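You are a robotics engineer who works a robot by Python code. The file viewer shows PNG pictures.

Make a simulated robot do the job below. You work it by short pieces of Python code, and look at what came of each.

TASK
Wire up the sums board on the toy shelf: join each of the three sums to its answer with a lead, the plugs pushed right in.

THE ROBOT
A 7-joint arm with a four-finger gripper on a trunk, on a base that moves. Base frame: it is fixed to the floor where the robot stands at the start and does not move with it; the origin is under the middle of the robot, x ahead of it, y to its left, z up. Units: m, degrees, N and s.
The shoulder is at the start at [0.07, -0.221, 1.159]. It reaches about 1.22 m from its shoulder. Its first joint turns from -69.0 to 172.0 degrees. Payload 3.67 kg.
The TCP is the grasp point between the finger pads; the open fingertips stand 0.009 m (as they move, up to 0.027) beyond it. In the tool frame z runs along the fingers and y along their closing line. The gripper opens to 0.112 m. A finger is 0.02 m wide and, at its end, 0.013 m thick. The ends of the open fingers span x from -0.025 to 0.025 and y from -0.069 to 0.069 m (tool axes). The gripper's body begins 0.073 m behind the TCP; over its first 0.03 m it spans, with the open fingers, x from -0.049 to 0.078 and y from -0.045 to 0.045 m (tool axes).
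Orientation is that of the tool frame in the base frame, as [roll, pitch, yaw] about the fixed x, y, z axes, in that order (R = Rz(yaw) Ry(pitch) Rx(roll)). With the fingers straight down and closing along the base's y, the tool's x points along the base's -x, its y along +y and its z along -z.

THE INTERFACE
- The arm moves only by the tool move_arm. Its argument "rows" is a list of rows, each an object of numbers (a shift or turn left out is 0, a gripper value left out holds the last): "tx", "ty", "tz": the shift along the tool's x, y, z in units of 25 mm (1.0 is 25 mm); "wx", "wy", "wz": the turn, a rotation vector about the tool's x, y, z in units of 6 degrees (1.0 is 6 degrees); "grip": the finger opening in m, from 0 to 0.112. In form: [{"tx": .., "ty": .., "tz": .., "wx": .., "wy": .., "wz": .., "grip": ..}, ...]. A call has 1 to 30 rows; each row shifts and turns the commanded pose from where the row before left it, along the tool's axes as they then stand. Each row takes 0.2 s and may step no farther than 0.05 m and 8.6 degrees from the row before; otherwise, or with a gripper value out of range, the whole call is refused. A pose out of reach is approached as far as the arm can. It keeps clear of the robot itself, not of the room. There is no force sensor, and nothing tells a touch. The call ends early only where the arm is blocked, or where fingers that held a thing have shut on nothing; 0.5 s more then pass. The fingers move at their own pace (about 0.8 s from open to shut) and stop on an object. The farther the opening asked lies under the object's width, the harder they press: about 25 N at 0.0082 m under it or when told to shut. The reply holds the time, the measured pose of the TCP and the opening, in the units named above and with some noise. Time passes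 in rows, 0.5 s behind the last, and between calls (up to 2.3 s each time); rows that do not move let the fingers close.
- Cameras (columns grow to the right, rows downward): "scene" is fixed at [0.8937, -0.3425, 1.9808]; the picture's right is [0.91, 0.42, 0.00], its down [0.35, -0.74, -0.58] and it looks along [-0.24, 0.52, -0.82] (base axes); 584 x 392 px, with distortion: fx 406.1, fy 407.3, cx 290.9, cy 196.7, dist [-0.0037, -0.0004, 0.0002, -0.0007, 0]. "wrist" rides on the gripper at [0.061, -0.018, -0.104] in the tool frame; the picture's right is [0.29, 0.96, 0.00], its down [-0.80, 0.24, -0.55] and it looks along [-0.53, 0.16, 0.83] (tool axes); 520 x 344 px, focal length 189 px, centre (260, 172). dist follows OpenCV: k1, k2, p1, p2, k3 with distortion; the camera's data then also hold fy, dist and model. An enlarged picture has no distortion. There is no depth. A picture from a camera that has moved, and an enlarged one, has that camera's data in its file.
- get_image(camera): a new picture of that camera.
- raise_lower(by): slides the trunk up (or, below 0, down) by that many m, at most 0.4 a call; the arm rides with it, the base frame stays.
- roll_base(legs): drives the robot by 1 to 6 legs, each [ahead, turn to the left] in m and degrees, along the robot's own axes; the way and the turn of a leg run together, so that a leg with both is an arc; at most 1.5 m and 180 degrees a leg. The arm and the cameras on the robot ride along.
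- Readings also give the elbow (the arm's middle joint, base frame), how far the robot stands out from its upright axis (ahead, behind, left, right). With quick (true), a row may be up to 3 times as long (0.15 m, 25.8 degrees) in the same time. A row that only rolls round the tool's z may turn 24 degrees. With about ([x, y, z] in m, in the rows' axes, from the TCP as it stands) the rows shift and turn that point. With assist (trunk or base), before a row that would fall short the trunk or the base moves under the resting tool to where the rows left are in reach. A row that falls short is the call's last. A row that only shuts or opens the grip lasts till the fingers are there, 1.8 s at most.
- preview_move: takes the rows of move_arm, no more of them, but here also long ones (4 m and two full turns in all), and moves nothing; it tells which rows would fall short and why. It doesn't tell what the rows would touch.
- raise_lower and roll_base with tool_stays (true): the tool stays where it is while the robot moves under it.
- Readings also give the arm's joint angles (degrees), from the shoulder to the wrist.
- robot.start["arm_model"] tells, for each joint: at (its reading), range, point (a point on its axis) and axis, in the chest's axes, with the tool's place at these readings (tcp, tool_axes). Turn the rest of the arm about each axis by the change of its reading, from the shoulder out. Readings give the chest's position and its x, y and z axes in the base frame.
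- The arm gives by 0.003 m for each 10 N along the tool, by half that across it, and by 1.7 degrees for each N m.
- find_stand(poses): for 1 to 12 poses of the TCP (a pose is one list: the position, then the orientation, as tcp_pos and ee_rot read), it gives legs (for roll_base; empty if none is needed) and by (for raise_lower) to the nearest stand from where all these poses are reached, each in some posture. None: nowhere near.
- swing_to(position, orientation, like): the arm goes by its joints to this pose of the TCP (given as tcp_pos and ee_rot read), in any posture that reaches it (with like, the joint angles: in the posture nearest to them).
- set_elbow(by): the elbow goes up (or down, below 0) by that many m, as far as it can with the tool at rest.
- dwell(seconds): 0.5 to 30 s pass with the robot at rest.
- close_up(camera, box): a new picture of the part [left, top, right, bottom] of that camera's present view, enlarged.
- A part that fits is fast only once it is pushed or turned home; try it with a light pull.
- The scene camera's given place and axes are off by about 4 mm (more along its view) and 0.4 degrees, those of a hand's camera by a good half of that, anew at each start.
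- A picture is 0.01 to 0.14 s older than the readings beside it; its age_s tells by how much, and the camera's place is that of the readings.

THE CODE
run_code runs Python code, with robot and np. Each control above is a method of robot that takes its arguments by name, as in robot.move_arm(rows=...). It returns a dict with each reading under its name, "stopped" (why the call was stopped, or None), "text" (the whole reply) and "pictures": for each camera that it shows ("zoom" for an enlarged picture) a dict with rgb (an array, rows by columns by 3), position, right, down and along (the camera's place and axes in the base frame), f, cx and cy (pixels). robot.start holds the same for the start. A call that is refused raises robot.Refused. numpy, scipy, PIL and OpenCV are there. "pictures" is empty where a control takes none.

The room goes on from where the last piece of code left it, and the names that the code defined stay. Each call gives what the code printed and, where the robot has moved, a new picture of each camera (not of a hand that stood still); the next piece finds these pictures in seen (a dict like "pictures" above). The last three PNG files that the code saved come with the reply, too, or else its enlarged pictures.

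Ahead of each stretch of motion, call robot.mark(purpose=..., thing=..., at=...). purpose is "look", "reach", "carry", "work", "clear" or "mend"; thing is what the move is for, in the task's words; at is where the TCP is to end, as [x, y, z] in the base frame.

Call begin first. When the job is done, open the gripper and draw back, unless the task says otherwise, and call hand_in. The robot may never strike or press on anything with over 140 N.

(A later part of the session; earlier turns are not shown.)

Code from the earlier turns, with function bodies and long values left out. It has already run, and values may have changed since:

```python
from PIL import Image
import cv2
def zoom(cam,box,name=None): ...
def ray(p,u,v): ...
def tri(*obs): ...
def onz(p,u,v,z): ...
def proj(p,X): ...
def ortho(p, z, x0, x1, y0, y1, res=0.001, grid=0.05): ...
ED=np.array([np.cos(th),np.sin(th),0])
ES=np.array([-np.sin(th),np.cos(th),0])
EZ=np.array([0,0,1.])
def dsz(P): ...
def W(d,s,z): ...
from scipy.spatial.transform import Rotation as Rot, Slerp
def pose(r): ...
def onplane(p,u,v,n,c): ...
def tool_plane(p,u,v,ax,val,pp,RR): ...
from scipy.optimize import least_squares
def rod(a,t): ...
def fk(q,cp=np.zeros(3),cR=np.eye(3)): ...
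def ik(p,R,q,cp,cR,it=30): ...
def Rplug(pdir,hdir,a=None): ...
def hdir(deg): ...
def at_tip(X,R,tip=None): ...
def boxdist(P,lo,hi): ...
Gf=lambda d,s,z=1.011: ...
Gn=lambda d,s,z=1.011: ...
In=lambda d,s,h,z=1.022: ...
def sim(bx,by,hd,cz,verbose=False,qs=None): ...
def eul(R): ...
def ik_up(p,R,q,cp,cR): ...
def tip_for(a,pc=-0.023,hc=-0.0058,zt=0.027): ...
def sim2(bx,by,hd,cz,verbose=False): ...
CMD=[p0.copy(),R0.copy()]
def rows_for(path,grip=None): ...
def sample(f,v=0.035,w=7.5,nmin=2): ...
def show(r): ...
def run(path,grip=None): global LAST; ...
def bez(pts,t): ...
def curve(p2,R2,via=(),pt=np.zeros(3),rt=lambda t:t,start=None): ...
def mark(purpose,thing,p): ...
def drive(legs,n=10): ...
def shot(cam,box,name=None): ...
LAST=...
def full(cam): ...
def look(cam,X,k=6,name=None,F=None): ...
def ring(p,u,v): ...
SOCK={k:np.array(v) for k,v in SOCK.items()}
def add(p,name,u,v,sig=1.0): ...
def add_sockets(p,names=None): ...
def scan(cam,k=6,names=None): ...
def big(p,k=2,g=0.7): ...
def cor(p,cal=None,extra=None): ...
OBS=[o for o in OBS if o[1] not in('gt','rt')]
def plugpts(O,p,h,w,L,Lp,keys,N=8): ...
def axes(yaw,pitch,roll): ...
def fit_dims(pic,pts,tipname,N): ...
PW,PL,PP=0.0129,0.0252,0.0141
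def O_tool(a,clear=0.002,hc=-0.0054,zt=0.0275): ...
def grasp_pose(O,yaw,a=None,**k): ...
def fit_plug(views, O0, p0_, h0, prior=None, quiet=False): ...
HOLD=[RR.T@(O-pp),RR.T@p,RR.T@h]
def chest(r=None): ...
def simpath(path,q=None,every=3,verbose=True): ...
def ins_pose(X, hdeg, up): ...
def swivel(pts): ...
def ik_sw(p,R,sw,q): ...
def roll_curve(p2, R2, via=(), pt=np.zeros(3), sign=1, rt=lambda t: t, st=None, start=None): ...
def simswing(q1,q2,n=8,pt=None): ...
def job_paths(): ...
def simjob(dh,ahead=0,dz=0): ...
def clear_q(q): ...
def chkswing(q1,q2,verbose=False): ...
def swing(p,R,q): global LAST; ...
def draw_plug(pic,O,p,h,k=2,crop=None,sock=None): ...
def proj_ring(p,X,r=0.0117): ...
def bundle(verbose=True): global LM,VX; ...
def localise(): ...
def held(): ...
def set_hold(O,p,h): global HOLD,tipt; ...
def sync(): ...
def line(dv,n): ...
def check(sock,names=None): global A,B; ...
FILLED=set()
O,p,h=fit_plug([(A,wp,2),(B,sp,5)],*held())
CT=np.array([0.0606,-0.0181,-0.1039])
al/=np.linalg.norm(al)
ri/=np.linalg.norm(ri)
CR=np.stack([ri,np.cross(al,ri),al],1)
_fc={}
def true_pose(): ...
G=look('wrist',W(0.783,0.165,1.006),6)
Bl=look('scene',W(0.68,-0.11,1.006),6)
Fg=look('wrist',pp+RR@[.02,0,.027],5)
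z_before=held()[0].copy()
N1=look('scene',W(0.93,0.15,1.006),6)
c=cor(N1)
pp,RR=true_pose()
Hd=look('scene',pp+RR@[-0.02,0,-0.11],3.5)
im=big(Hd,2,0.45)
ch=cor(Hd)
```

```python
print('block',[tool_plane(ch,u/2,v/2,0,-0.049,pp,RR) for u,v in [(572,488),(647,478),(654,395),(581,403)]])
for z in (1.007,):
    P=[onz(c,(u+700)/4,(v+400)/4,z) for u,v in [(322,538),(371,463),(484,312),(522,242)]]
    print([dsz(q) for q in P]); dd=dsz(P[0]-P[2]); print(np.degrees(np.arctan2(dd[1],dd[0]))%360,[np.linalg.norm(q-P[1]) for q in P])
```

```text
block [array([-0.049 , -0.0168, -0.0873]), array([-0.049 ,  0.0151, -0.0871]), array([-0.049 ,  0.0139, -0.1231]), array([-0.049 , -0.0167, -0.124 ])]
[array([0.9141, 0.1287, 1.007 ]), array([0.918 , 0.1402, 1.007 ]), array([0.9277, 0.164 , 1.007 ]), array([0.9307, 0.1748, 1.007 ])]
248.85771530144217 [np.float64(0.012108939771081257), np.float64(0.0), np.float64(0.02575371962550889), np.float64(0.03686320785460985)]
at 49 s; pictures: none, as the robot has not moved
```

```python
def top_tool(a):   # pin direction and 'up' in the tool frame, pin on the -x side
    return np.array([-np.sin(a),0,np.cos(a)]),np.array([-np.cos(a),0,-np.sin(a)])
def top_grasp(O,yaw,a=np.radians(85),ahead=0.0172,hc=0.0063):
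    pt,ut=top_tool(a); R=np.stack([hdir(yaw),EZ,np.cross(hdir(yaw),EZ)],1)@np.stack([pt,ut,np.cross(pt,ut)],1).T
    Ot=pt*(pt@[-.0247,0,.027]+ahead)+ut*(ut@[.0247,0,.027]+hc)
    return O-R@Ot,R,Ot,pt
On=W(0.9183,0.140,1.007)
pg,Rg,Ot,pt=top_grasp(On,249); print(dsz(pg),Ot)
def level_pose(X,Ot,pt,zdeg,up,tilt=2):
    hz=np.array([0,0,1.]); hz=hz-pt*(pt@hz); hz/=np.linalg.norm(hz)
    R=np.stack([-EZ,hdir(zdeg),np.cross(-EZ,hdir(zdeg))],1)@np.stack([pt,hz,np.cross(pt,hz)],1).T
    R=rod(np.cross(EZ,hdir(zdeg)),np.radians(tilt))@R
    return X+EZ*up-R@(Ot+PP*pt),R
neutral=CMD[0]-0.0017*EZ
pre=pg+0.035*EZ
pathA=[(neutral,CMD[1].copy())]*2+sample(curve(pre,Rg,via=[neutral+0.13*EZ,pre+W(-0.01,0.04,0.13)],start=(neutral,CMD[1]),rt=lambda t:(t-0.12)/0.75),v=0.03,w=6)
q=simpath(pathA,every=2); print(robot.preview_move(rows=rows_for(pathA))['text'])
p18,R18=level_pose(SOCK['18'],Ot,pt,90,0.025); print(dsz(p18),dsz(R18[:,2]))
pathB=sample(curve(p18,R18,via=[pg+W(-0.03,0.02,0.13),p18+W(0,-0.2,0.07)],start=(pg,Rg),rt=lambda t:(t-0.05)/0.8),v=0.03,w=6)
q=simpath(pathB+[(p18-0.039*EZ,R18)],q,every=2)
```

```text
[0.9341 0.1812 1.0298] [-0.042   0.      0.0265]
0 [133.  -1.   3. 108. -44. -32. 132.] e 0.0000 tcp [0.945 0.444 1.065] elb [0.71 0.39 1.69] arm-abacus 0.056 hand-abacus 0.092 wall 0.032
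2 [134.  -1.   3. 108. -44. -33. 131.] e 0.0001 tcp [0.945 0.444 1.077] elb [0.7  0.39 1.7 ] arm-abacus 0.059 hand-abacus 0.092 wall 0.032
4 [139.   3.   3. 110. -41. -37. 131.] e 0.0000 tcp [0.944 0.423 1.125] elb [0.69 0.35 1.74] arm-abacus 0.079 hand-abacus 0.096 wall 0.031
6 [143.   8.   1. 112. -37. -38. 133.] e 0.0000 tcp [0.939 0.374 1.156] elb [0.68 0.29 1.76] arm-abacus 0.101 hand-abacus 0.109 wall 0.028
8 [146.  13.  -4. 115. -35. -37. 135.] e 0.0000 tcp [0.935 0.316 1.162] elb [0.68 0.24 1.77] arm-abacus 0.111 hand-abacus 0.109 wall 0.028
10 [147.  18.  -9. 116. -33. -35. 137.] e 0.0000 tcp [0.932 0.259 1.148] elb [0.68 0.19 1.76] arm-abacus 0.114 hand-abacus 0.116 wall 0.028
12 [146.  22. -13. 116. -31. -31. 139.] e 0.0000 tcp [0.932 0.211 1.115] elb [0.7  0.15 1.75] arm-abacus 0.131 hand-abacus 0.140 wall 0.027
14 [143.  25. -15. 115. -32. -28. 139.] e 0.0000 tcp [0.933 0.184 1.074] elb [0.72 0.14 1.72] arm-abacus 0.142 hand-abacus 0.157 wall 0.025
15 [142.  25. -15. 115. -33. -27. 139.] e 0.0001 tcp [0.934 0.181 1.065] elb [0.73 0.14 1.71] arm-abacus 0.143 hand-abacus 0.160 wall 0.024
every row is in reach
[0.8745 0.5961 1.114 ] [ 0.      0.9925 -0.1219]
0 [139.  25. -14. 115. -33. -25. 140.] e 0.0000 tcp [0.931 0.183 1.041] elb [0.74 0.14 1.7 ] arm-abacus 0.137 hand-abacus 0.157 wall 0.027
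2 [146.  32. -14. 117. -33. -25. 135.] e 0.0000 tcp [0.923 0.197 1.075] elb [0.71 0.07 1.71] arm-abacus 0.149 hand-abacus 0.146 wall 0.038
4 [154.  41. -12. 120. -33. -25. 130.] e 0.0000 tcp [0.913 0.222 1.104] elb [ 0.68 -0.02  1.7 ] arm-abacus 0.155 hand-abacus 0.132 wall 0.050
6 [159.  50. -10. 121. -32. -25. 126.] e 0.0000 tcp [0.905 0.255 1.126] elb [ 0.66 -0.09  1.66] arm-abacus 0.153 hand-abacus 0.115 wall 0.060
8 [160.  59.  -6. 123. -31. -23. 122.] e 0.0000 tcp [0.897 0.296 1.141] elb [ 0.65 -0.15  1.6 ] arm-abacus 0.144 hand-abacus 0.094 wall 0.069
10 [156.  69.   3. 123. -31. -21. 117.] e 0.0000 tcp [0.89  0.344 1.15 ] elb [ 0.65 -0.18  1.53] arm-abacus 0.127 hand-abacus 0.071 wall 0.075
12 [135.  76.  25. 123. -25. -18. 107.] e 0.0000 tcp [0.884 0.397 1.152] elb [ 0.67 -0.19  1.45] arm-abacus 0.103 hand-abacus 0.057 wall 0.080
14 [102.  76.  57. 122.  -3. -16.  80.] e 0.0002 tcp [0.879 0.454 1.148] elb [ 0.7  -0.17  1.38] arm-abacus 0.076 hand-abacus 0.054 wall 0.083
16 [ 76.  71.  82. 118.  17. -17.  55.] e 0.0001 tcp [0.876 0.511 1.138] elb [ 0.73 -0.14  1.31] arm-abacus 0.057 hand-abacus 0.053 wall 0.084
18 [ 72.  65.  86. 116.  20. -13.  51.] e 0.0000 tcp [0.875 0.568 1.123] elb [ 0.76 -0.1   1.28] arm-abacus 0.045 hand-abacus 0.052 wall 0.085
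20 [ 70.  61.  88. 115.  21. -11.  50.] e 0.0001 tcp [0.874 0.596 1.114] elb [ 0.77 -0.08  1.27] arm-abacus 0.042 hand-abacus 0.051 wall 0.084
21 [ 64.  60.  90. 113.  21. -12.  46.] e 0.0000 tcp [0.874 0.596 1.075] elb [ 0.77 -0.07  1.24] arm-abacus 0.041 hand-abacus 0.051 wall 0.085
at 49 s; pictures: scene, wrist
```

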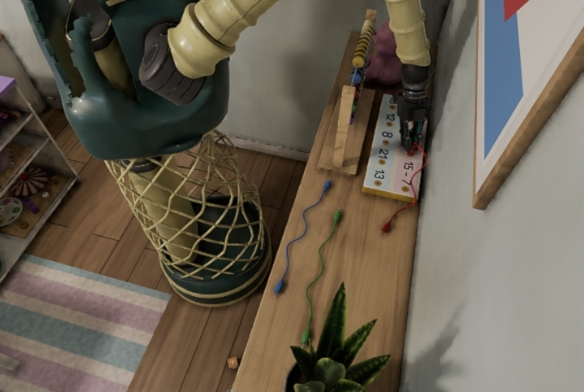

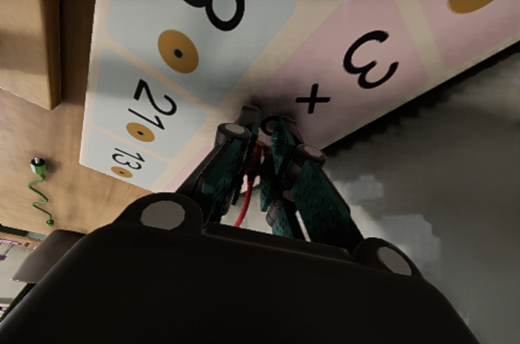

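```python
def localise():
    i=LAST['clock']; ob=[o for o in OBS if o[0]['cam']=='wrist' and o[0]['id']==i and o[1] in SOCK]
    def f(e): return np.r_[np.ravel([(proj_ring(cor(p,extra=e),SOCK[n])-[u,v])/s for p,n,u,v,s in ob]),e[:3]/.0005,e[3:]/.001]
    s=least_squares(f,np.zeros(6),x_scale=1e-3); VX[i]=s.x; print('view',s.x,'res',abs(s.fun).max().round(1))
mark('clear','red lead, plug in 3 x 6',neutral)
r=run(pathA[:2]+pathA[:1],lambda i,n:None if i==0 else 0.034)
mark('reach','red lead, second plug',pg)
r=run(pathA[2:])
scan('wrist',names=['13','21','15-7']); localise()
A=look('wrist',On+W(.004,.01,0),5); Image.fromarray(big(A)).save('z1.png')
B=look('scene',SOCK['3x6'],6); Image.fromarray(big(B,2)).save('z2.png')
N1=look('scene',On,6); Image.fromarray(big(N1,4)[400:1200,700:1600]).save('z3.png')
print('true-CMD',dsz(true_pose()[0]-CMD[0]))
```

```text
stopped None | tcp dsz [0.9464 0.4456 1.0648] err mm [ 0.9  1.3 -0.4] rot err [-0.34  0.04 -0.02] gap 0.0339
 q [132.5, -1.5, 2.8, 107.8, -43.9, -32.7, 132.1] elbow [0.706 0.395 1.694] chest [0.122, 0.4017, 1.3678] t 49.5
stopped None | tcp dsz [0.9345 0.1806 1.0659] err mm [ 0.4 -0.6  1.1] rot err [-0.02  0.22 -0.07] gap 0.0339
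 q [141.8, 25.1, -14.8, 114.5, -32.7, -27.2, 139.1] elbow [0.731 0.137 1.716] chest [0.1216, 0.4023, 1.3682] t 53.4
view [0. 0. 0. 0. 0. 0.] res 0.0
true-CMD [ 0.0006 -0.0008  0.001 ]
at 53 s; pictures: scene, wrist, z1.png, z2.png, z3.png
```

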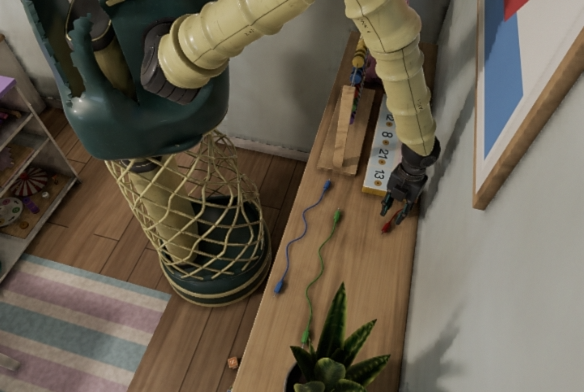

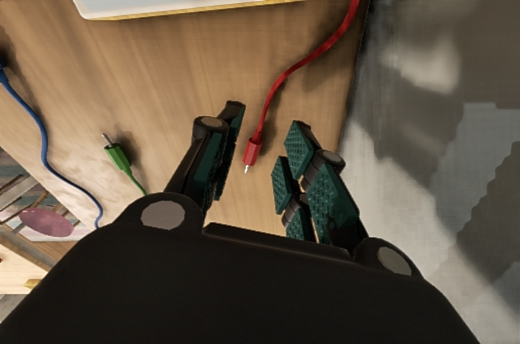

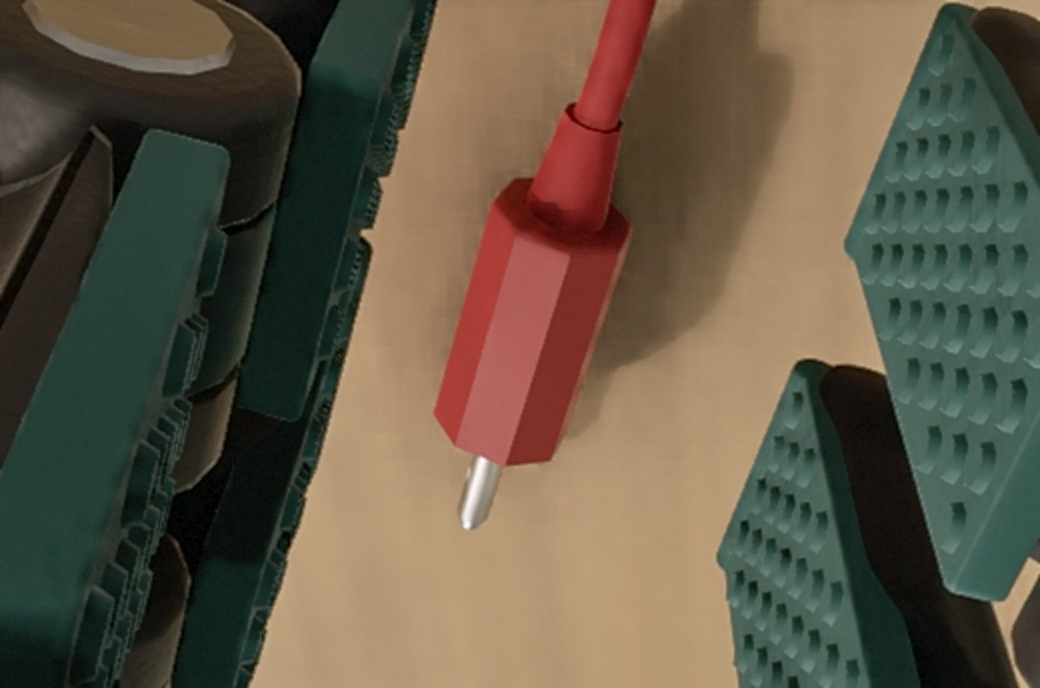

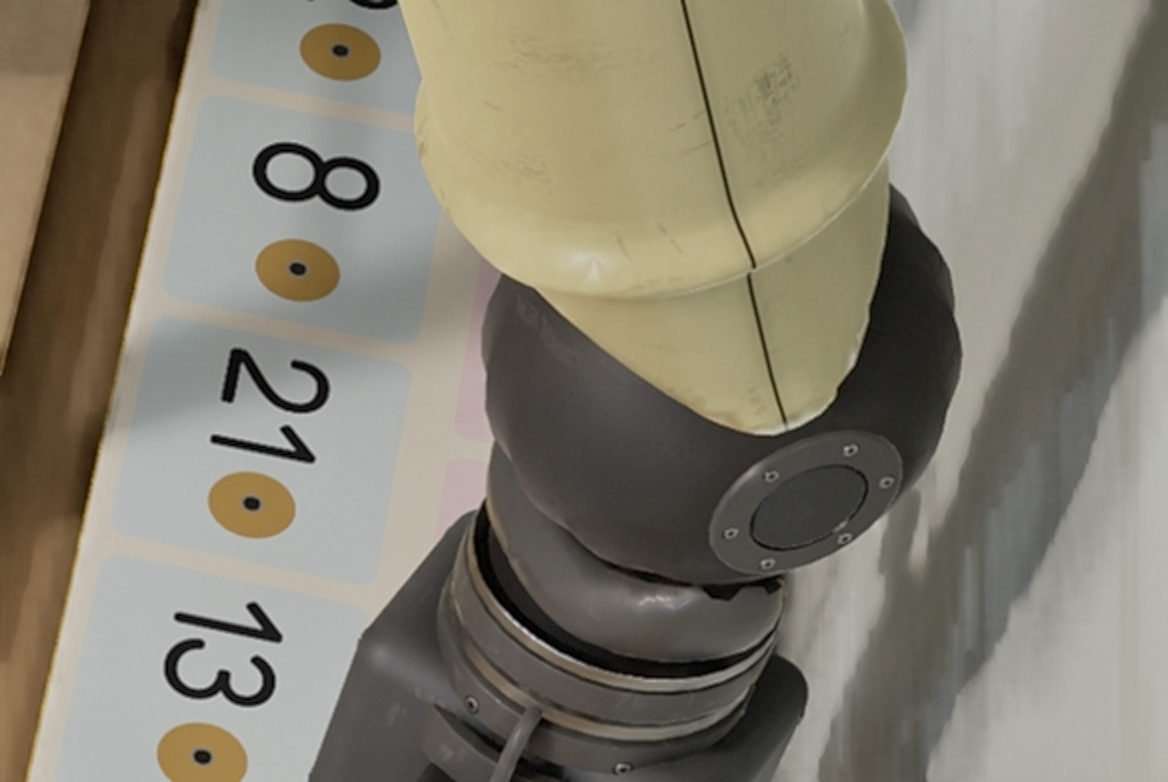

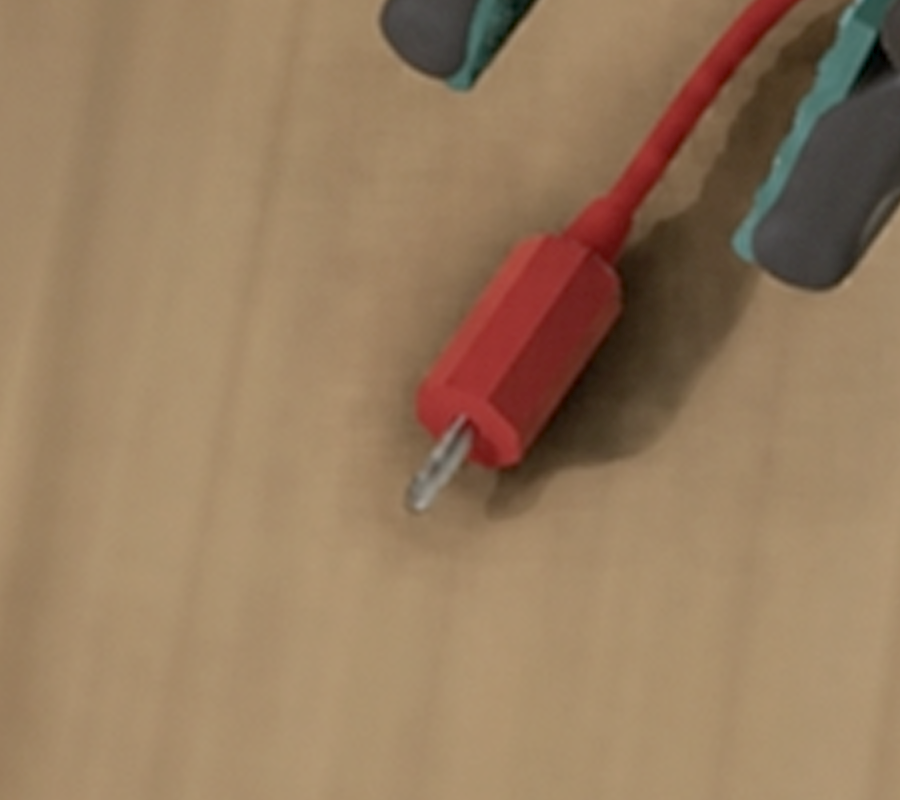

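```python
wp={'tip':(474,511),('f',2):(434,412),('f',1):(456,446),('f',0):(505,465),('f',-1):(553,460),('r',2):(493,208),('r',1):(518,234),('r',0):(569,255),('r',-1):(619,251)}
sp={'tip':(420,496),('f',0):(489,403),('f',1):(446,385),('f',-1):(521,436),('r',0):(590,249)}
sp={k:(v[0]+700-1.5,v[1]+400-1.5) for k,v in sp.items()}
O,p,h=fit_plug([(A,wp,2),(N1,sp,4)],On,hdir(249),EZ)
print('yaw',np.degrees(np.arctan2(p@ES,p@ED))%360)
```

```text
O [0.9182 0.14   1.0072] p [-0.3386 -0.9409 -0.0049] | tool O [-0.0384 -0.0004  0.0623] tip [-0.0524 -0.0001  0.0636] a -84.6 side 1.3 roll -9.1 res 2.7 sd [0.0001 0.0002 0.0002 0.0084 0.0177 0.0043]
yaw 250.20882792567193
at 53 s; pictures: none, as the robot has not moved
```

```python
def soft_sync(k=0.6):
    a,Ra=true_pose(); b,Rb=pose(LAST); loc=np.any(VX.get(LAST['clock'],np.zeros(6))!=0)
    m=a if loc else (a+b)/2
    CMD[0]=CMD[0]+(0.85 if loc else k)*(m-CMD[0])
    w=(Rot.from_matrix(Ra@CMD[1].T).as_rotvec()+Rot.from_matrix(Rb@CMD[1].T).as_rotvec())/2
    CMD[1]=Rot.from_rotvec(k*w).as_matrix()@CMD[1]
soft_sync(); On,pn,hn=O,p,h
pg,Rg,Ot,pt=top_grasp(On,250)
mark('reach','red lead, second plug',pg)
path=sample(curve(pg,Rg),v=0.012); path+=[path[-1]]*2
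r=run(path,lambda i,n:0.0 if i==n-1 else None)
A=look('wrist',On+W(.002,.005,0),5); N1=look('scene',On,6)
set_hold(On,pn,hn)
Image.fromarray(draw_plug(A,On,pn,hn)).save('z1.png'); Image.fromarray(draw_plug(N1,On,pn,hn,k=5,crop=(350,350))).save('z2.png')
```

```text
stopped None | tcp dsz [0.9326 0.1817 1.0304] err mm [-0.7  0.3  0.4] rot err [ 0.03 -0.22 -0.03] gap 0.0139
 q [137.9, 25.1, -14.3, 114.1, -33.5, -23.4, 139.4] elbow [0.75  0.146 1.69 ] chest [0.1217, 0.4022, 1.3672] t 55.9
hold [-0.0431  0.0008  0.0271] [-0.9959  0.0045  0.0903] corner clearance 0.0675
crop origin 1111 682 scale 5
at 56 s; pictures: scene, wrist, z1.png, z2.png
```

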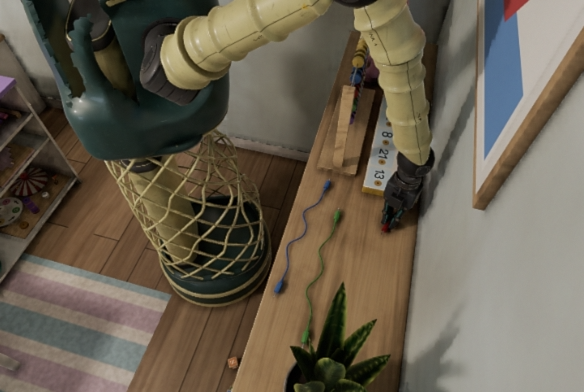

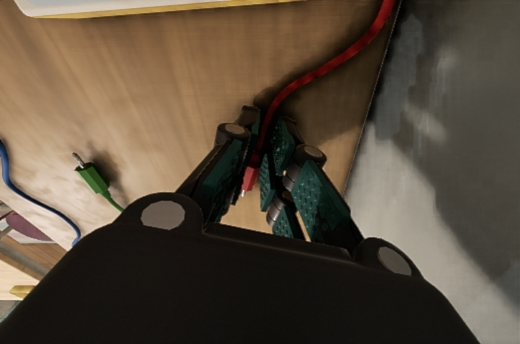

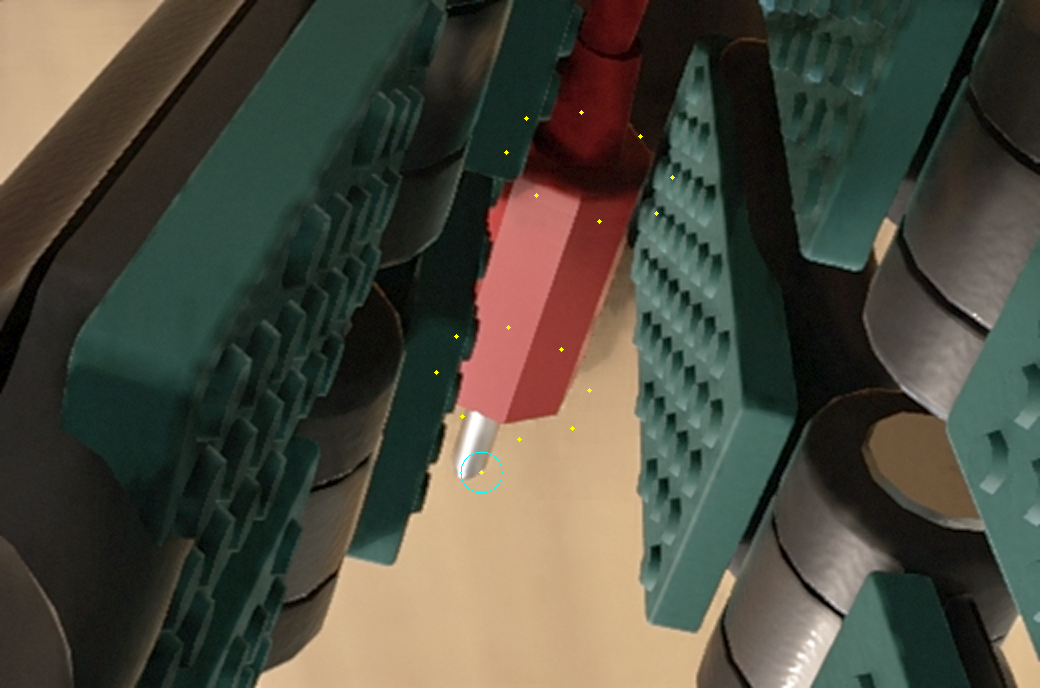

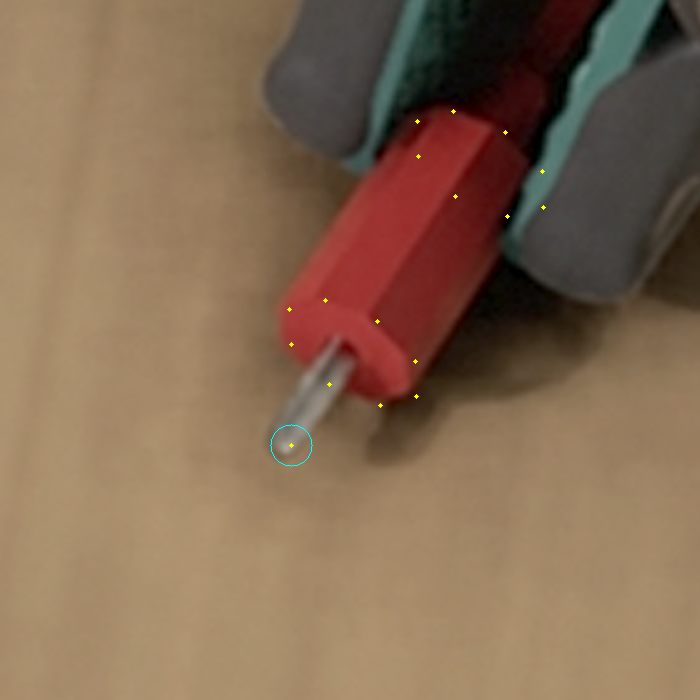

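```python
wp={'tip':(470,461),('f',1):(448,404),('f',0):(505,424),('f',-1):(558,414),('r',1):(516,176),('r',0):(579,198),('r',-1):(637,191)}
sp={'tip':(287,438),('f',0):(368,311),('f',1):(315,292),('f',-1):(410,350),('f',2):(280,303),('r',0):(492,122)}
sp={k:(v[0]+1111-2,v[1]+682-2) for k,v in sp.items()}
O,p,h=fit_plug([(A,wp,2),(N1,sp,5)],On,pn,hn); set_hold(O,p,h); AG,wpG=A,wp
p18,R18=level_pose(SOCK['18'],HOLD[0],HOLD[1],90,0.025)
pathB=sample(curve(p18,R18,via=[CMD[0]+W(-0.03,0.02,0.13),p18+W(0,-0.2,0.07)],rt=lambda t:(t-0.05)/0.8),v=0.03,w=6)
for k in (3,5,7):
    qa=simpath(pathB[:k+1],verbose=False)
    for sw in (10,20,30):
        qb,e=ik_sw(p18,R18,sw,[115,20,10,110,50,-50,20]); qc=simpath([(p18-0.02*EZ,R18),(p18-0.04*EZ,R18)],qb,verbose=False)
        print(k,sw,qb.round(0),'%.4f'%e,chkswing(qa,qb),clear_q(qc)[0],dsz(fk(qc,*chest())[2][3]))
qa=simpath(pathB[:6],verbose=False); qb,e=ik_sw(p18,R18,25,[115,20,10,110,50,-50,20]); print(chkswing(qa,qb,True))
```

```text
O [0.9171 0.141  1.0067] p [-0.3212 -0.9469  0.0149] | tool O [-0.0414 -0.0007  0.0273] tip [-0.0554 -0.0003  0.0283] a -86.0 side 1.3 roll -0.1 res 1.0 sd [0.0001 0.0001 0.0002 0.0071 0.0185 0.0042]
hold [-0.0425 -0.0006  0.0275] [-0.9972  0.023   0.0707] corner clearance 0.067
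3 10 [122.  15.   2. 115. 102. -73.   6.] 0.0000 arm-ab 0.038 hand-ab 0.014 wall 0.044 tip zmin 1.040 [0.0426 0.0531 0.0837] [0.8188 0.2862 1.5674]
3 20 [121.  23.   8. 115.  98. -65.   4.] 0.0000 arm-ab 0.044 hand-ab 0.019 wall 0.044 tip zmin 1.032 [0.0498 0.0531 0.0839] [0.8313 0.2217 1.552 ]
3 30 [120.  31.  14. 115.  93. -56.   3.] 0.0000 arm-ab 0.049 hand-ab 0.024 wall 0.044 tip zmin 1.024 [0.0527 0.0531 0.0839] [0.838 0.16  1.527]
5 10 [122.  15.   2. 115. 102. -73.   6.] 0.0000 arm-ab 0.038 hand-ab 0.019 wall 0.052 tip zmin 1.055 [0.0426 0.0531 0.0837] [0.8188 0.2862 1.5674]
5 20 [121.  23.   8. 115.  98. -65.   4.] 0.0000 arm-ab 0.044 hand-ab 0.025 wall 0.053 tip zmin 1.055 [0.0498 0.0531 0.0839] [0.8313 0.2217 1.552 ]
5 30 [120.  31.  14. 115.  93. -56.   3.] 0.0000 arm-ab 0.049 hand-ab 0.031 wall 0.054 tip zmin 1.053 [0.0527 0.0531 0.0839] [0.838 0.16  1.527]
7 10 [122.  15.   2. 115. 102. -73.   6.] 0.0000 arm-ab 0.038 hand-ab 0.021 wall 0.056 tip zmin 1.055 [0.0426 0.0531 0.0837] [0.8188 0.2862 1.5674]
7 20 [121.  23.   8. 115.  98. -65.   4.] 0.0000 arm-ab 0.044 hand-ab 0.029 wall 0.057 tip zmin 1.055 [0.0498 0.0531 0.0839] [0.8313 0.2217 1.552 ]
7 30 [120.  31.  14. 115.  93. -56.   3.] 0.0000 arm-ab 0.049 hand-ab 0.036 wall 0.058 tip zmin 1.055 [0.0527 0.0531 0.0839] [0.838 0.16  1.527]
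[[0.895 0.197 1.069 0.156 0.124 0.055]
 [0.873 0.226 1.062 0.145 0.095 0.061]
 [0.852 0.261 1.058 0.134 0.069 0.057]
 [0.834 0.301 1.056 0.123 0.048 0.055]
 [0.821 0.347 1.056 0.112 0.037 0.054]
 [0.813 0.396 1.058 0.1   0.03  0.055]
 [0.811 0.446 1.061 0.088 0.028 0.057]
 [0.816 0.496 1.063 0.077 0.032 0.062]
 [0.829 0.543 1.064 0.066 0.04  0.069]
 [0.849 0.584 1.062 0.056 0.048 0.076]
 [0.874 0.617 1.055 0.047 0.053 0.08 ]]
arm-ab 0.047 hand-ab 0.028 wall 0.054 tip zmin 1.055
at 56 s; pictures: none, as the robot has not moved
```

```python
mark('carry','red lead, second plug to the 18 socket',p18)
r=run(pathB[:8])
qb,e=ik_sw(p18,R18,28,[115,20,10,110,50,-50,20]); print(chkswing(np.array(r['joint angles']),qb,True))
scan('wrist',names=['13','21','8','12','15-7'])
```

```text
stopped None | tcp dsz [0.9023 0.276  1.1332] err mm [ 1.4  1.9 -1.4] rot err [-0.17 -0.1  -0.07] gap 0.0139
 q [159.9, 55.0, -8.0, 122.0, -32.0, -24.5, 124.0] elbow [ 0.651 -0.123  1.633] chest [0.1234, 0.4024, 1.3685] t 58.0
[[0.891 0.246 1.081 0.15  0.103 0.063]
 [0.871 0.267 1.076 0.142 0.082 0.07 ]
 [0.853 0.294 1.074 0.133 0.063 0.065]
 [0.838 0.328 1.074 0.123 0.048 0.061]
 [0.827 0.367 1.075 0.113 0.04  0.058]
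 [0.82  0.41  1.077 0.102 0.035 0.058]
 [0.82  0.455 1.078 0.092 0.034 0.059]
 [0.825 0.5   1.078 0.08  0.038 0.062]
 [0.837 0.544 1.075 0.069 0.045 0.068]
 [0.854 0.583 1.068 0.059 0.05  0.075]
 [0.874 0.617 1.055 0.049 0.053 0.078]]
arm-ab 0.049 hand-ab 0.034 wall 0.058 tip zmin 1.055
wrist 21 [267.5 159.5] [-0.  -0.7] [108.5 112.6] pred [263.1 175.6]
wrist 8 [271.4  87.8] [ 0.2 -1.7] [109.2 117. ] pred [264.3 106.2]
at 58 s; pictures: scene, wrist, 186_zoom.png, 187_zoom.png, 188_zoom.png
```

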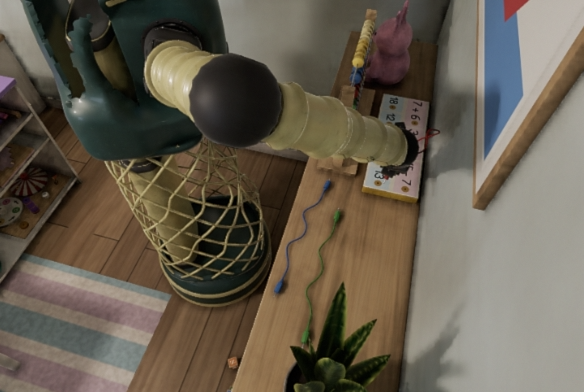

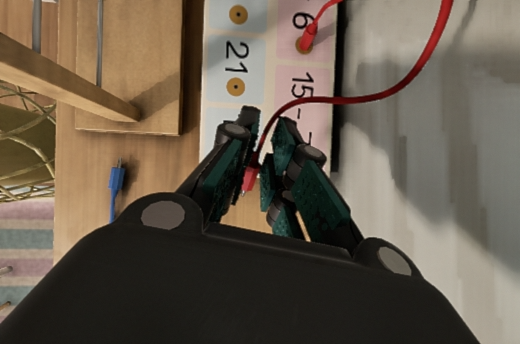

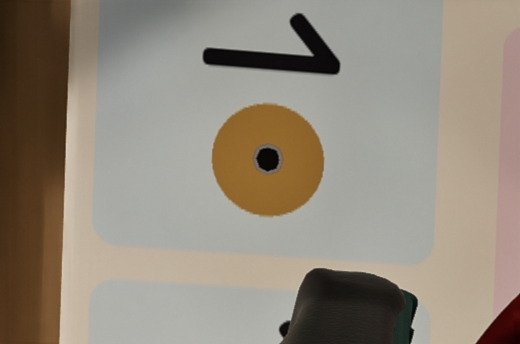

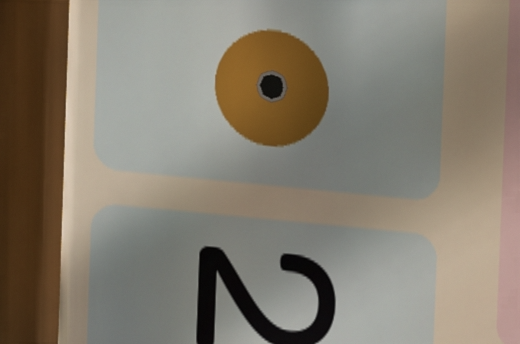

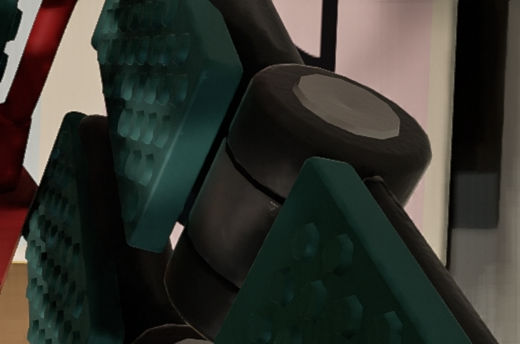

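```python
F=dict(seen['wrist']);F['cam']='wrist';F['pose']=pose(LAST);c=cor(F)
post=[dsz(onz(c,u,v,1.016)) for u,v in [(138,121),(138,107),(112,121)]]; print(post)
if post[0][0]<0.772:
    r=swing(p18,R18,qb)
    scan('wrist',names=['18','12','7+6']); bundle(False); print(dsz(SOCK['18']))
    pp,RR=true_pose()
    A=look('wrist',pp+RR@(HOLD[0]+0.008*HOLD[1]),4.5); Image.fromarray(draw_plug(A,*held(),sock=SOCK['18'])).save('z1.png')
    B=look('scene',W(0.92,0.52,1.06),3.5); Image.fromarray(big(B)).save('z2.png')
    O,p,h=held(); print('tip-socket',dsz(O+PP*p-SOCK['18']),dsz(p))
```

```text
[array([0.759 , 0.3241, 1.016 ]), array([0.7585, 0.3409, 1.016 ]), array([0.7294, 0.3223, 1.016 ])]
stopped None | tcp dsz [0.8766 0.5946 1.1157] err mm [0.6 0.3 1.5] rot err [0.03 0.16 0.01] gap 0.0139
 q [119.5, 31.3, 14.8, 114.4, 92.8, -55.9, 3.7] elbow [0.824 0.143 1.56 ] chest [0.1224, 0.4032, 1.3677] t 62.3
 wanted [120.1  29.2  13.  114.7  94.3 -58.    3.3]
wrist 18 [273.6 159.6] [-0.8 -4.7] [104.1 124.8] pred [262.8 174.3]
rms 0.98 max 4.1 wrist [-0.0007 -0.0002 -0.0011  0.0032 -0.0032 -0.0035] +- [0.0003 0.0002 0.0004 0.0007 0.0009 0.0009] 
scene [-0.0022  0.0048 -0.001  -0.0001 -0.0031  0.0031] geo [0.0249 0.0051 0.0001 0.0086 0.0262 1.0301] 
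last view [-0.0004 -0.0006 -0.0004 -0.0002  0.0001  0.0001]
[0.875  0.6173 1.0302]
tip-socket [-0.0006 -0.0007  0.0246] [-0.0025 -0.0333 -0.9994]
at 62 s; pictures: scene, wrist, z1.png, z2.png
```

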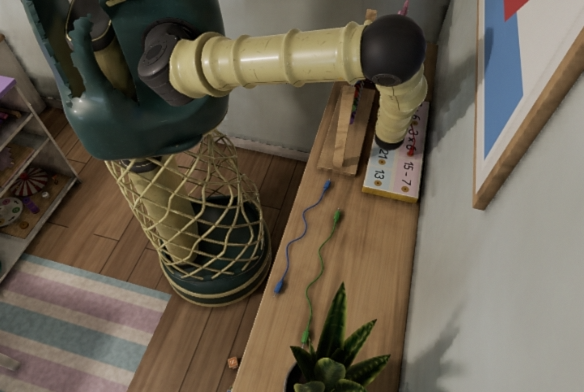

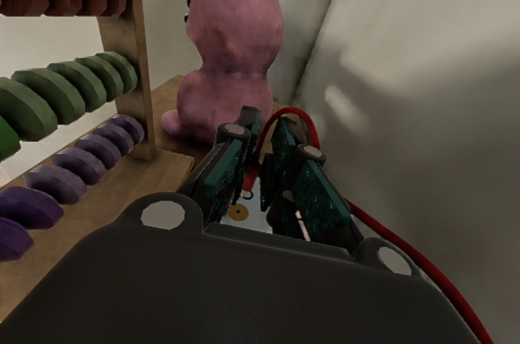

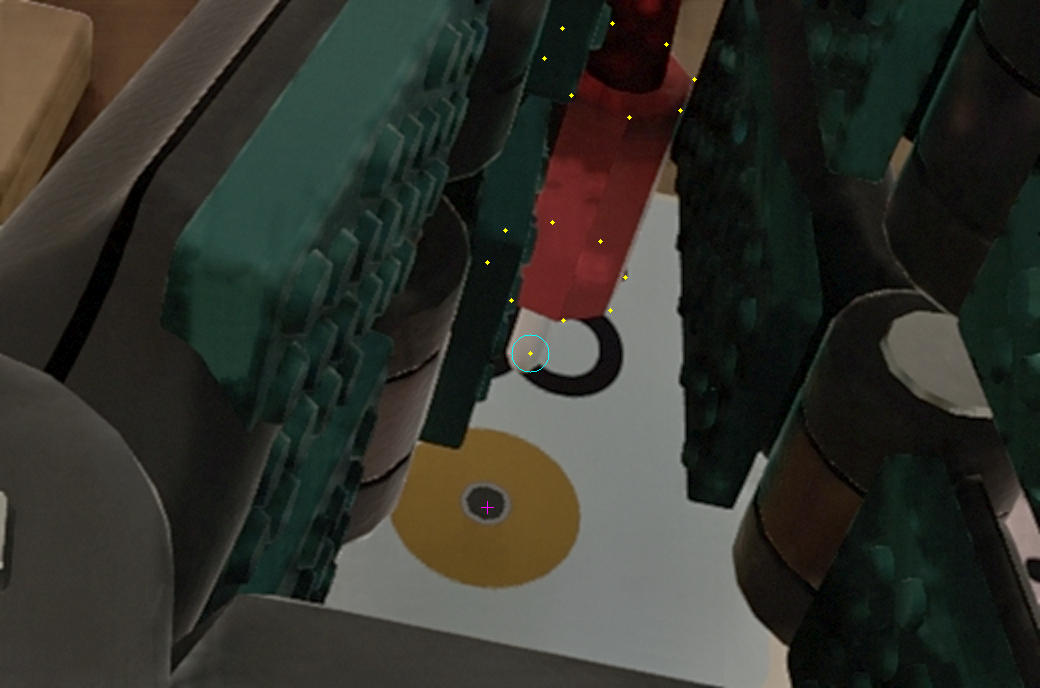

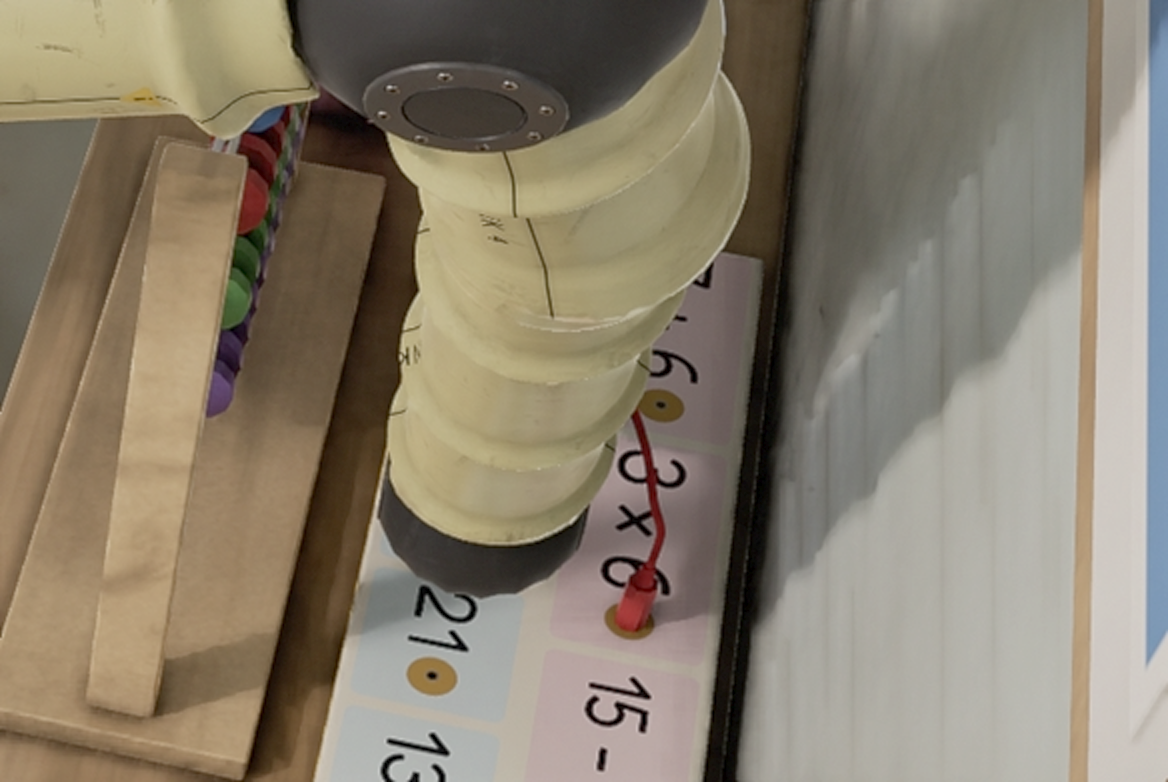

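```python
OBS=[o for o in OBS if not(o[0]['cam']=='wrist' and o[0]['id']==LAST['clock'])]
def ring(p,u,v):
    hsv=cv2.cvtColor(p['rgb'],cv2.COLOR_RGB2HSV); H,Wd=hsv.shape[:2]
    m=((hsv[...,0]>8)&(hsv[...,0]<28)&(hsv[...,1]>105)&(hsv[...,2]>40)).astype(np.uint8)
    cs,_=cv2.findContours(m,cv2.RETR_EXTERNAL,cv2.CHAIN_APPROX_NONE); best=None; rg=np.random.default_rng(0)
    for c in cs:
        if len(c)<40 or cv2.pointPolygonTest(c,(float(u),float(v)),True)<-25: continue
        P=c[:,0].astype(np.float32); P=P[(P[:,0]>1)&(P[:,1]>1)&(P[:,0]<Wd-2)&(P[:,1]<H-2)]
        if len(P)<40: continue
        def dist(e):
            a=np.radians(e[2]); D=(P-e[0])@np.array([[np.cos(a),-np.sin(a)],[np.sin(a),np.cos(a)]]); rr=np.hypot(D[:,0]/e[1][0]*2,D[:,1]/e[1][1]*2); return abs(1-1/np.maximum(rr,1e-6))*np.hypot(*D.T)
        be=None
        for _ in range(150):
            e=cv2.fitEllipse(P[rg.choice(len(P),7,replace=False)])
            if not(min(e[1])>4 and max(e[1])<600): continue
            n=(dist(e)<1.2)
            if be is None or n.sum()>be.sum(): be=n
        if be is None or be.sum()<30: continue
        for _ in range(3): e=cv2.fitEllipse(P[be]); be=dist(e)<1.2
        per=np.pi*np.sqrt((e[1][0]**2+e[1][1]**2)/2)*0.9
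        if be.sum()>0.62*per and np.hypot(e[0][0]-u,e[0][1]-v)<40 and (best is None or be.sum()>best[0]): best=(be.sum(),e)
    if best is None: return None
    e=best[1]; return np.array(e[0]),np.array(e[0]),e[1]
scan('wrist',names=['18']); localise()
O,p,h=held(); print('tip-socket',dsz(O+PP*p-SOCK['18']),dsz(p),'true-CMD',dsz(true_pose()[0]-CMD[0]))
soft_sync()
p2,R2=level_pose(SOCK['18'],HOLD[0],HOLD[1],90,0.003,tilt=2)
mark('carry','red lead, second plug to the 18 socket',p2)
r=run(sample(curve(p2,R2),v=0.01))
scan('wrist',names=['18','12']); localise(); pp,RR=true_pose()
A=look('wrist',pp+RR@(HOLD[0]+0.004*HOLD[1]),6); Image.fromarray(draw_plug(A,*held(),sock=SOCK['18'])).save('z1.png')
O,p,h=held(); print('tip-socket',dsz(O+PP*p-SOCK['18']),dsz(p),'true-CMD',dsz(pp-CMD[0]),'block z',(pp+RR@[-.049,0,-.087])[2]-1.03)
```

```text
wrist 18 [268.5 161.5] [0. 0.] [102.6 127.2] pred [263.3 174.8]
view [-0.0001 -0.0006 -0.0005 -0.0006  0.0001  0.0001] res 1.3
tip-socket [-0.0004 -0.0008  0.0244] [-0.0026 -0.0337 -0.9994] true-CMD [ 0.0003 -0.0004 -0.0004]
stopped None | tcp dsz [0.8758 0.5952 1.0941] err mm [-0.8  0.3  1.7] rot err [0.03 0.16 0.01] gap 0.0139
 q [116.9, 31.2, 15.4, 113.2, 92.6, -56.4, 2.6] elbow [0.831 0.153 1.537] chest [0.1225, 0.4032, 1.3678] t 63.6
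view [0. 0. 0. 0. 0. 0.] res 0.0
tip-socket [-0.0006 -0.0011  0.0037] [-0.0018 -0.0333 -0.9994] true-CMD [-0.0004 -0.0012  0.0007] block z 0.023321765226018698
at 64 s; pictures: scene, wrist, z1.png
```

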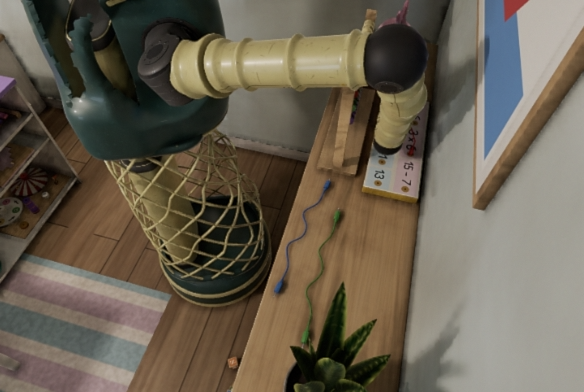

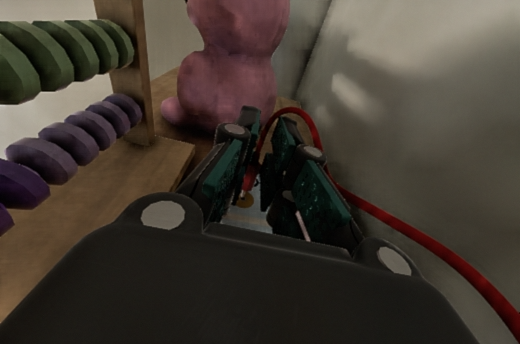

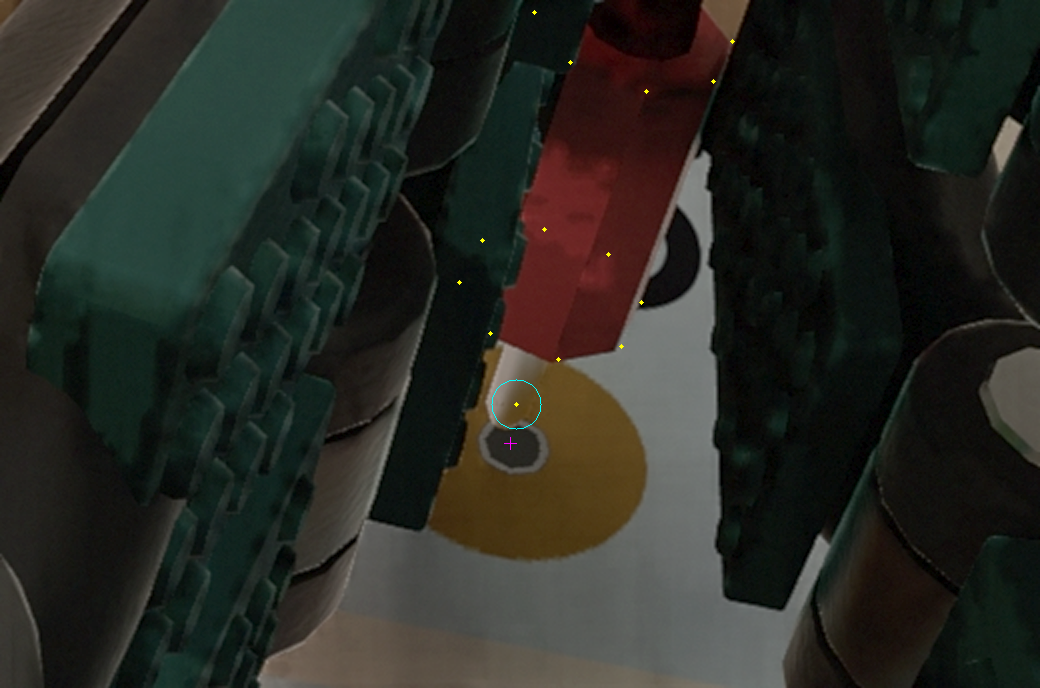

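```python
def localise_hole(pic,sock,u,v,k=2):
    i=LAST['clock']; ob=[o for o in OBS if o[0]['cam']=='wrist' and o[0]['id']==i and o[1] in SOCK]
    def f(e): return np.r_[(proj(cor(pic,extra=e),SOCK[sock]+0.0005*EZ)-((np.array([u,v])+.5)/k-.5))/.5,np.ravel([(proj_ring(cor(p,extra=e),SOCK[n])-[a,b])/(2*s) for p,n,a,b,s in ob]),e[:3]/.0005,e[3:]/.001]
    s=least_squares(f,np.zeros(6),x_scale=1e-3); VX[i]=s.x; print('view',s.x)
localise_hole(A,'18',514,447)
O,p,h=held(); off=O+PP*p-SOCK['18']; print('tip-socket',dsz(off))
c=cor(A,extra=VX[LAST['clock']]); o,d=ray(c,513/2,405/2); X=O+(PP-.002)*p; X2=o+d*((X-o)@d); print(dsz(X2-X))
```

```text
view [-0.0004  0.0003  0.0003  0.0003  0.0002  0.0002]
tip-socket [-0.001  -0.0007  0.004 ]
[-0.0002 -0.0001 -0.0001]
at 64 s; pictures: none, as the robot has not moved
```

```python
CMD0=CMD[0].copy()
path=[(CMD0+W(0.0012,0.0008-0.0004*max(0,z-6)/14,-z/1000),CMD[1].copy()) for z in (1.5,3.5,5.5,8,11,14,17,19,20.5)]
mark('work','red lead, second plug into the 18 socket',path[-1][0])
r=run(path)
pp,RR=true_pose()
A=look('wrist',pp+RR@(HOLD[0]-0.002*HOLD[1]),6); Image.fromarray(draw_plug(A,*held(),sock=SOCK['18'])).save('z1.png')
O,p,h=held(); print('front-socket',dsz(O-SOCK['18']),dsz(p),'true-CMD',dsz(pp-CMD[0]),'block z',(pp+RR@[-.049,0,-.087])[2]-1.03)
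```

```text
stopped None | tcp dsz [0.8759 0.5956 1.0761] err mm [-1.9  0.3  4.2] rot err [0.63 0.07 0.31] gap 0.0139
 q [114.6, 30.8, 15.6, 111.7, 92.4, -57.8, 2.0] elbow [0.839 0.158 1.524] chest [0.1213, 0.4024, 1.3666] t 66.0
front-socket [-0.0004  0.0017  0.0018] [-0.0012 -0.0226 -0.9997] true-CMD [-0.0014  0.0003  0.0049] block z 0.006095133531702768
at 66 s; pictures: scene, wrist, z1.png
```

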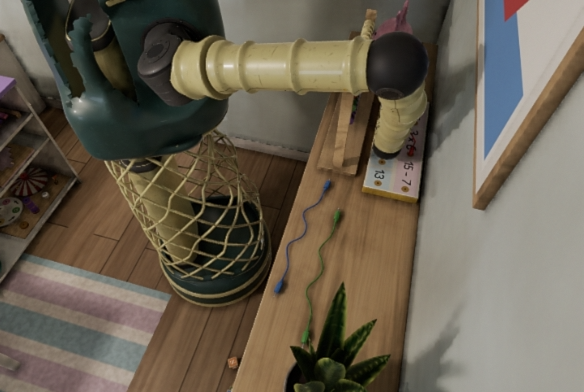

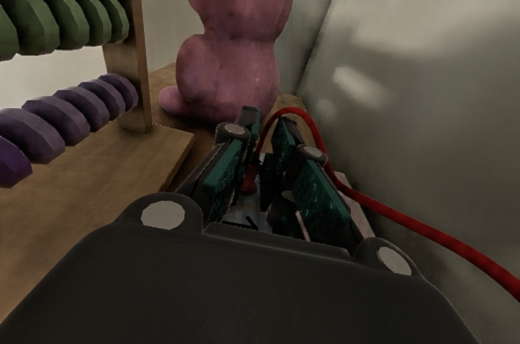

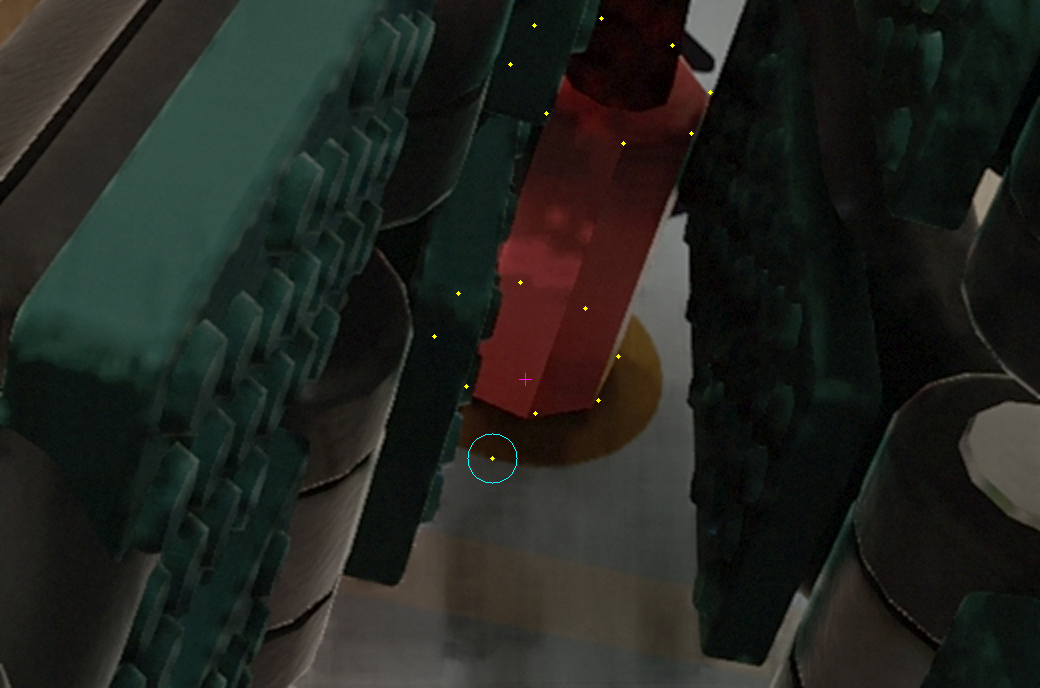

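```python
def seat_gap(pic,sock,edge,verts,k=2,hv=None,r0=0.012):
    c=cor(pic); z=SOCK[sock][2]
    P=np.array([onz(c,u/k,v/k,z)[:2] for u,v in edge])
    s=least_squares(lambda x:np.r_[np.linalg.norm(P-x[:2],axis=1)-x[2],3*(x[2]-r0)],np.r_[SOCK[sock][:2],r0],x_scale=1e-3,xtol=1e-12,ftol=1e-12,gtol=1e-14); C=np.r_[s.x[:2],z]
    hv=held()[2] if hv is None else hv; hv=hv-EZ*hv[2]; hv/=np.linalg.norm(hv); keys=list(verts)
    t=least_squares(lambda x:(proj(c,plugpts(C+EZ*x[0]/1000,-EZ,rod(-EZ,x[1]-np.pi/8)@hv,PW,PL,PP,keys))-np.array([verts[q] for q in keys])/k).ravel(),[0.5,0])
    print('ring r %.4f res %.4f off'%(s.x[2],abs(s.fun).max()),dsz(C-SOCK[sock]),'gap mm %.2f'%t.x[0],'res px',abs(t.fun).max().round(1))
seat_gap(A,'18',[(632,314),(655,345),(662,382),(650,422),(610,455),(555,466),(500,460),(462,442)],{('f',0):(530,418),('f',-1):(593,407)})
```

```text
ring r 0.0119 res 0.0008 off [-0.0014  0.0031  0.    ] gap mm -0.90 res px 3.8
at 66 s; pictures: none, as the robot has not moved
```

```python
F0=full('wrist'); Apress=A
mark('work','red lead, light pull on the plug in 18',CMD[0]+0.005*EZ)
r=run(line(0.005*EZ,3))
F1=full('wrist')
pp,RR=true_pose()
A=look('wrist',pp+RR@(HOLD[0]-0.002*HOLD[1]),6)
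def align(p,ref):
    M=np.float32([[1,0,ref['cx']-p['cx']],[0,1,ref['cy']-p['cy']]]); q=dict(p); q['rgb']=cv2.warpAffine(p['rgb'],M,p['rgb'].shape[1::-1]); return q
print(A['f'],Apress['f'])
Image.fromarray(np.hstack([big(Apress,4,0.5)[400:1100,750:1450],big(align(A,Apress),4,0.5)[400:1100,750:1450]])).save('z1.png')
print('true-CMD',dsz(pp-CMD[0]))
```

```text
stopped None | tcp dsz [0.8761 0.5961 1.0764] err mm [-1.7  0.8 -0.5] rot err [0.04 0.18 0.21] gap 0.0139
 q [115.1, 30.6, 15.4, 112.0, 92.6, -57.2, 2.1] elbow [0.837 0.158 1.527] chest [0.1231, 0.4029, 1.3672] t 66.7
1131.7 1131.7
true-CMD [-0.0002  0.0003 -0.001 ]
at 67 s; pictures: scene, wrist, z1.png
```

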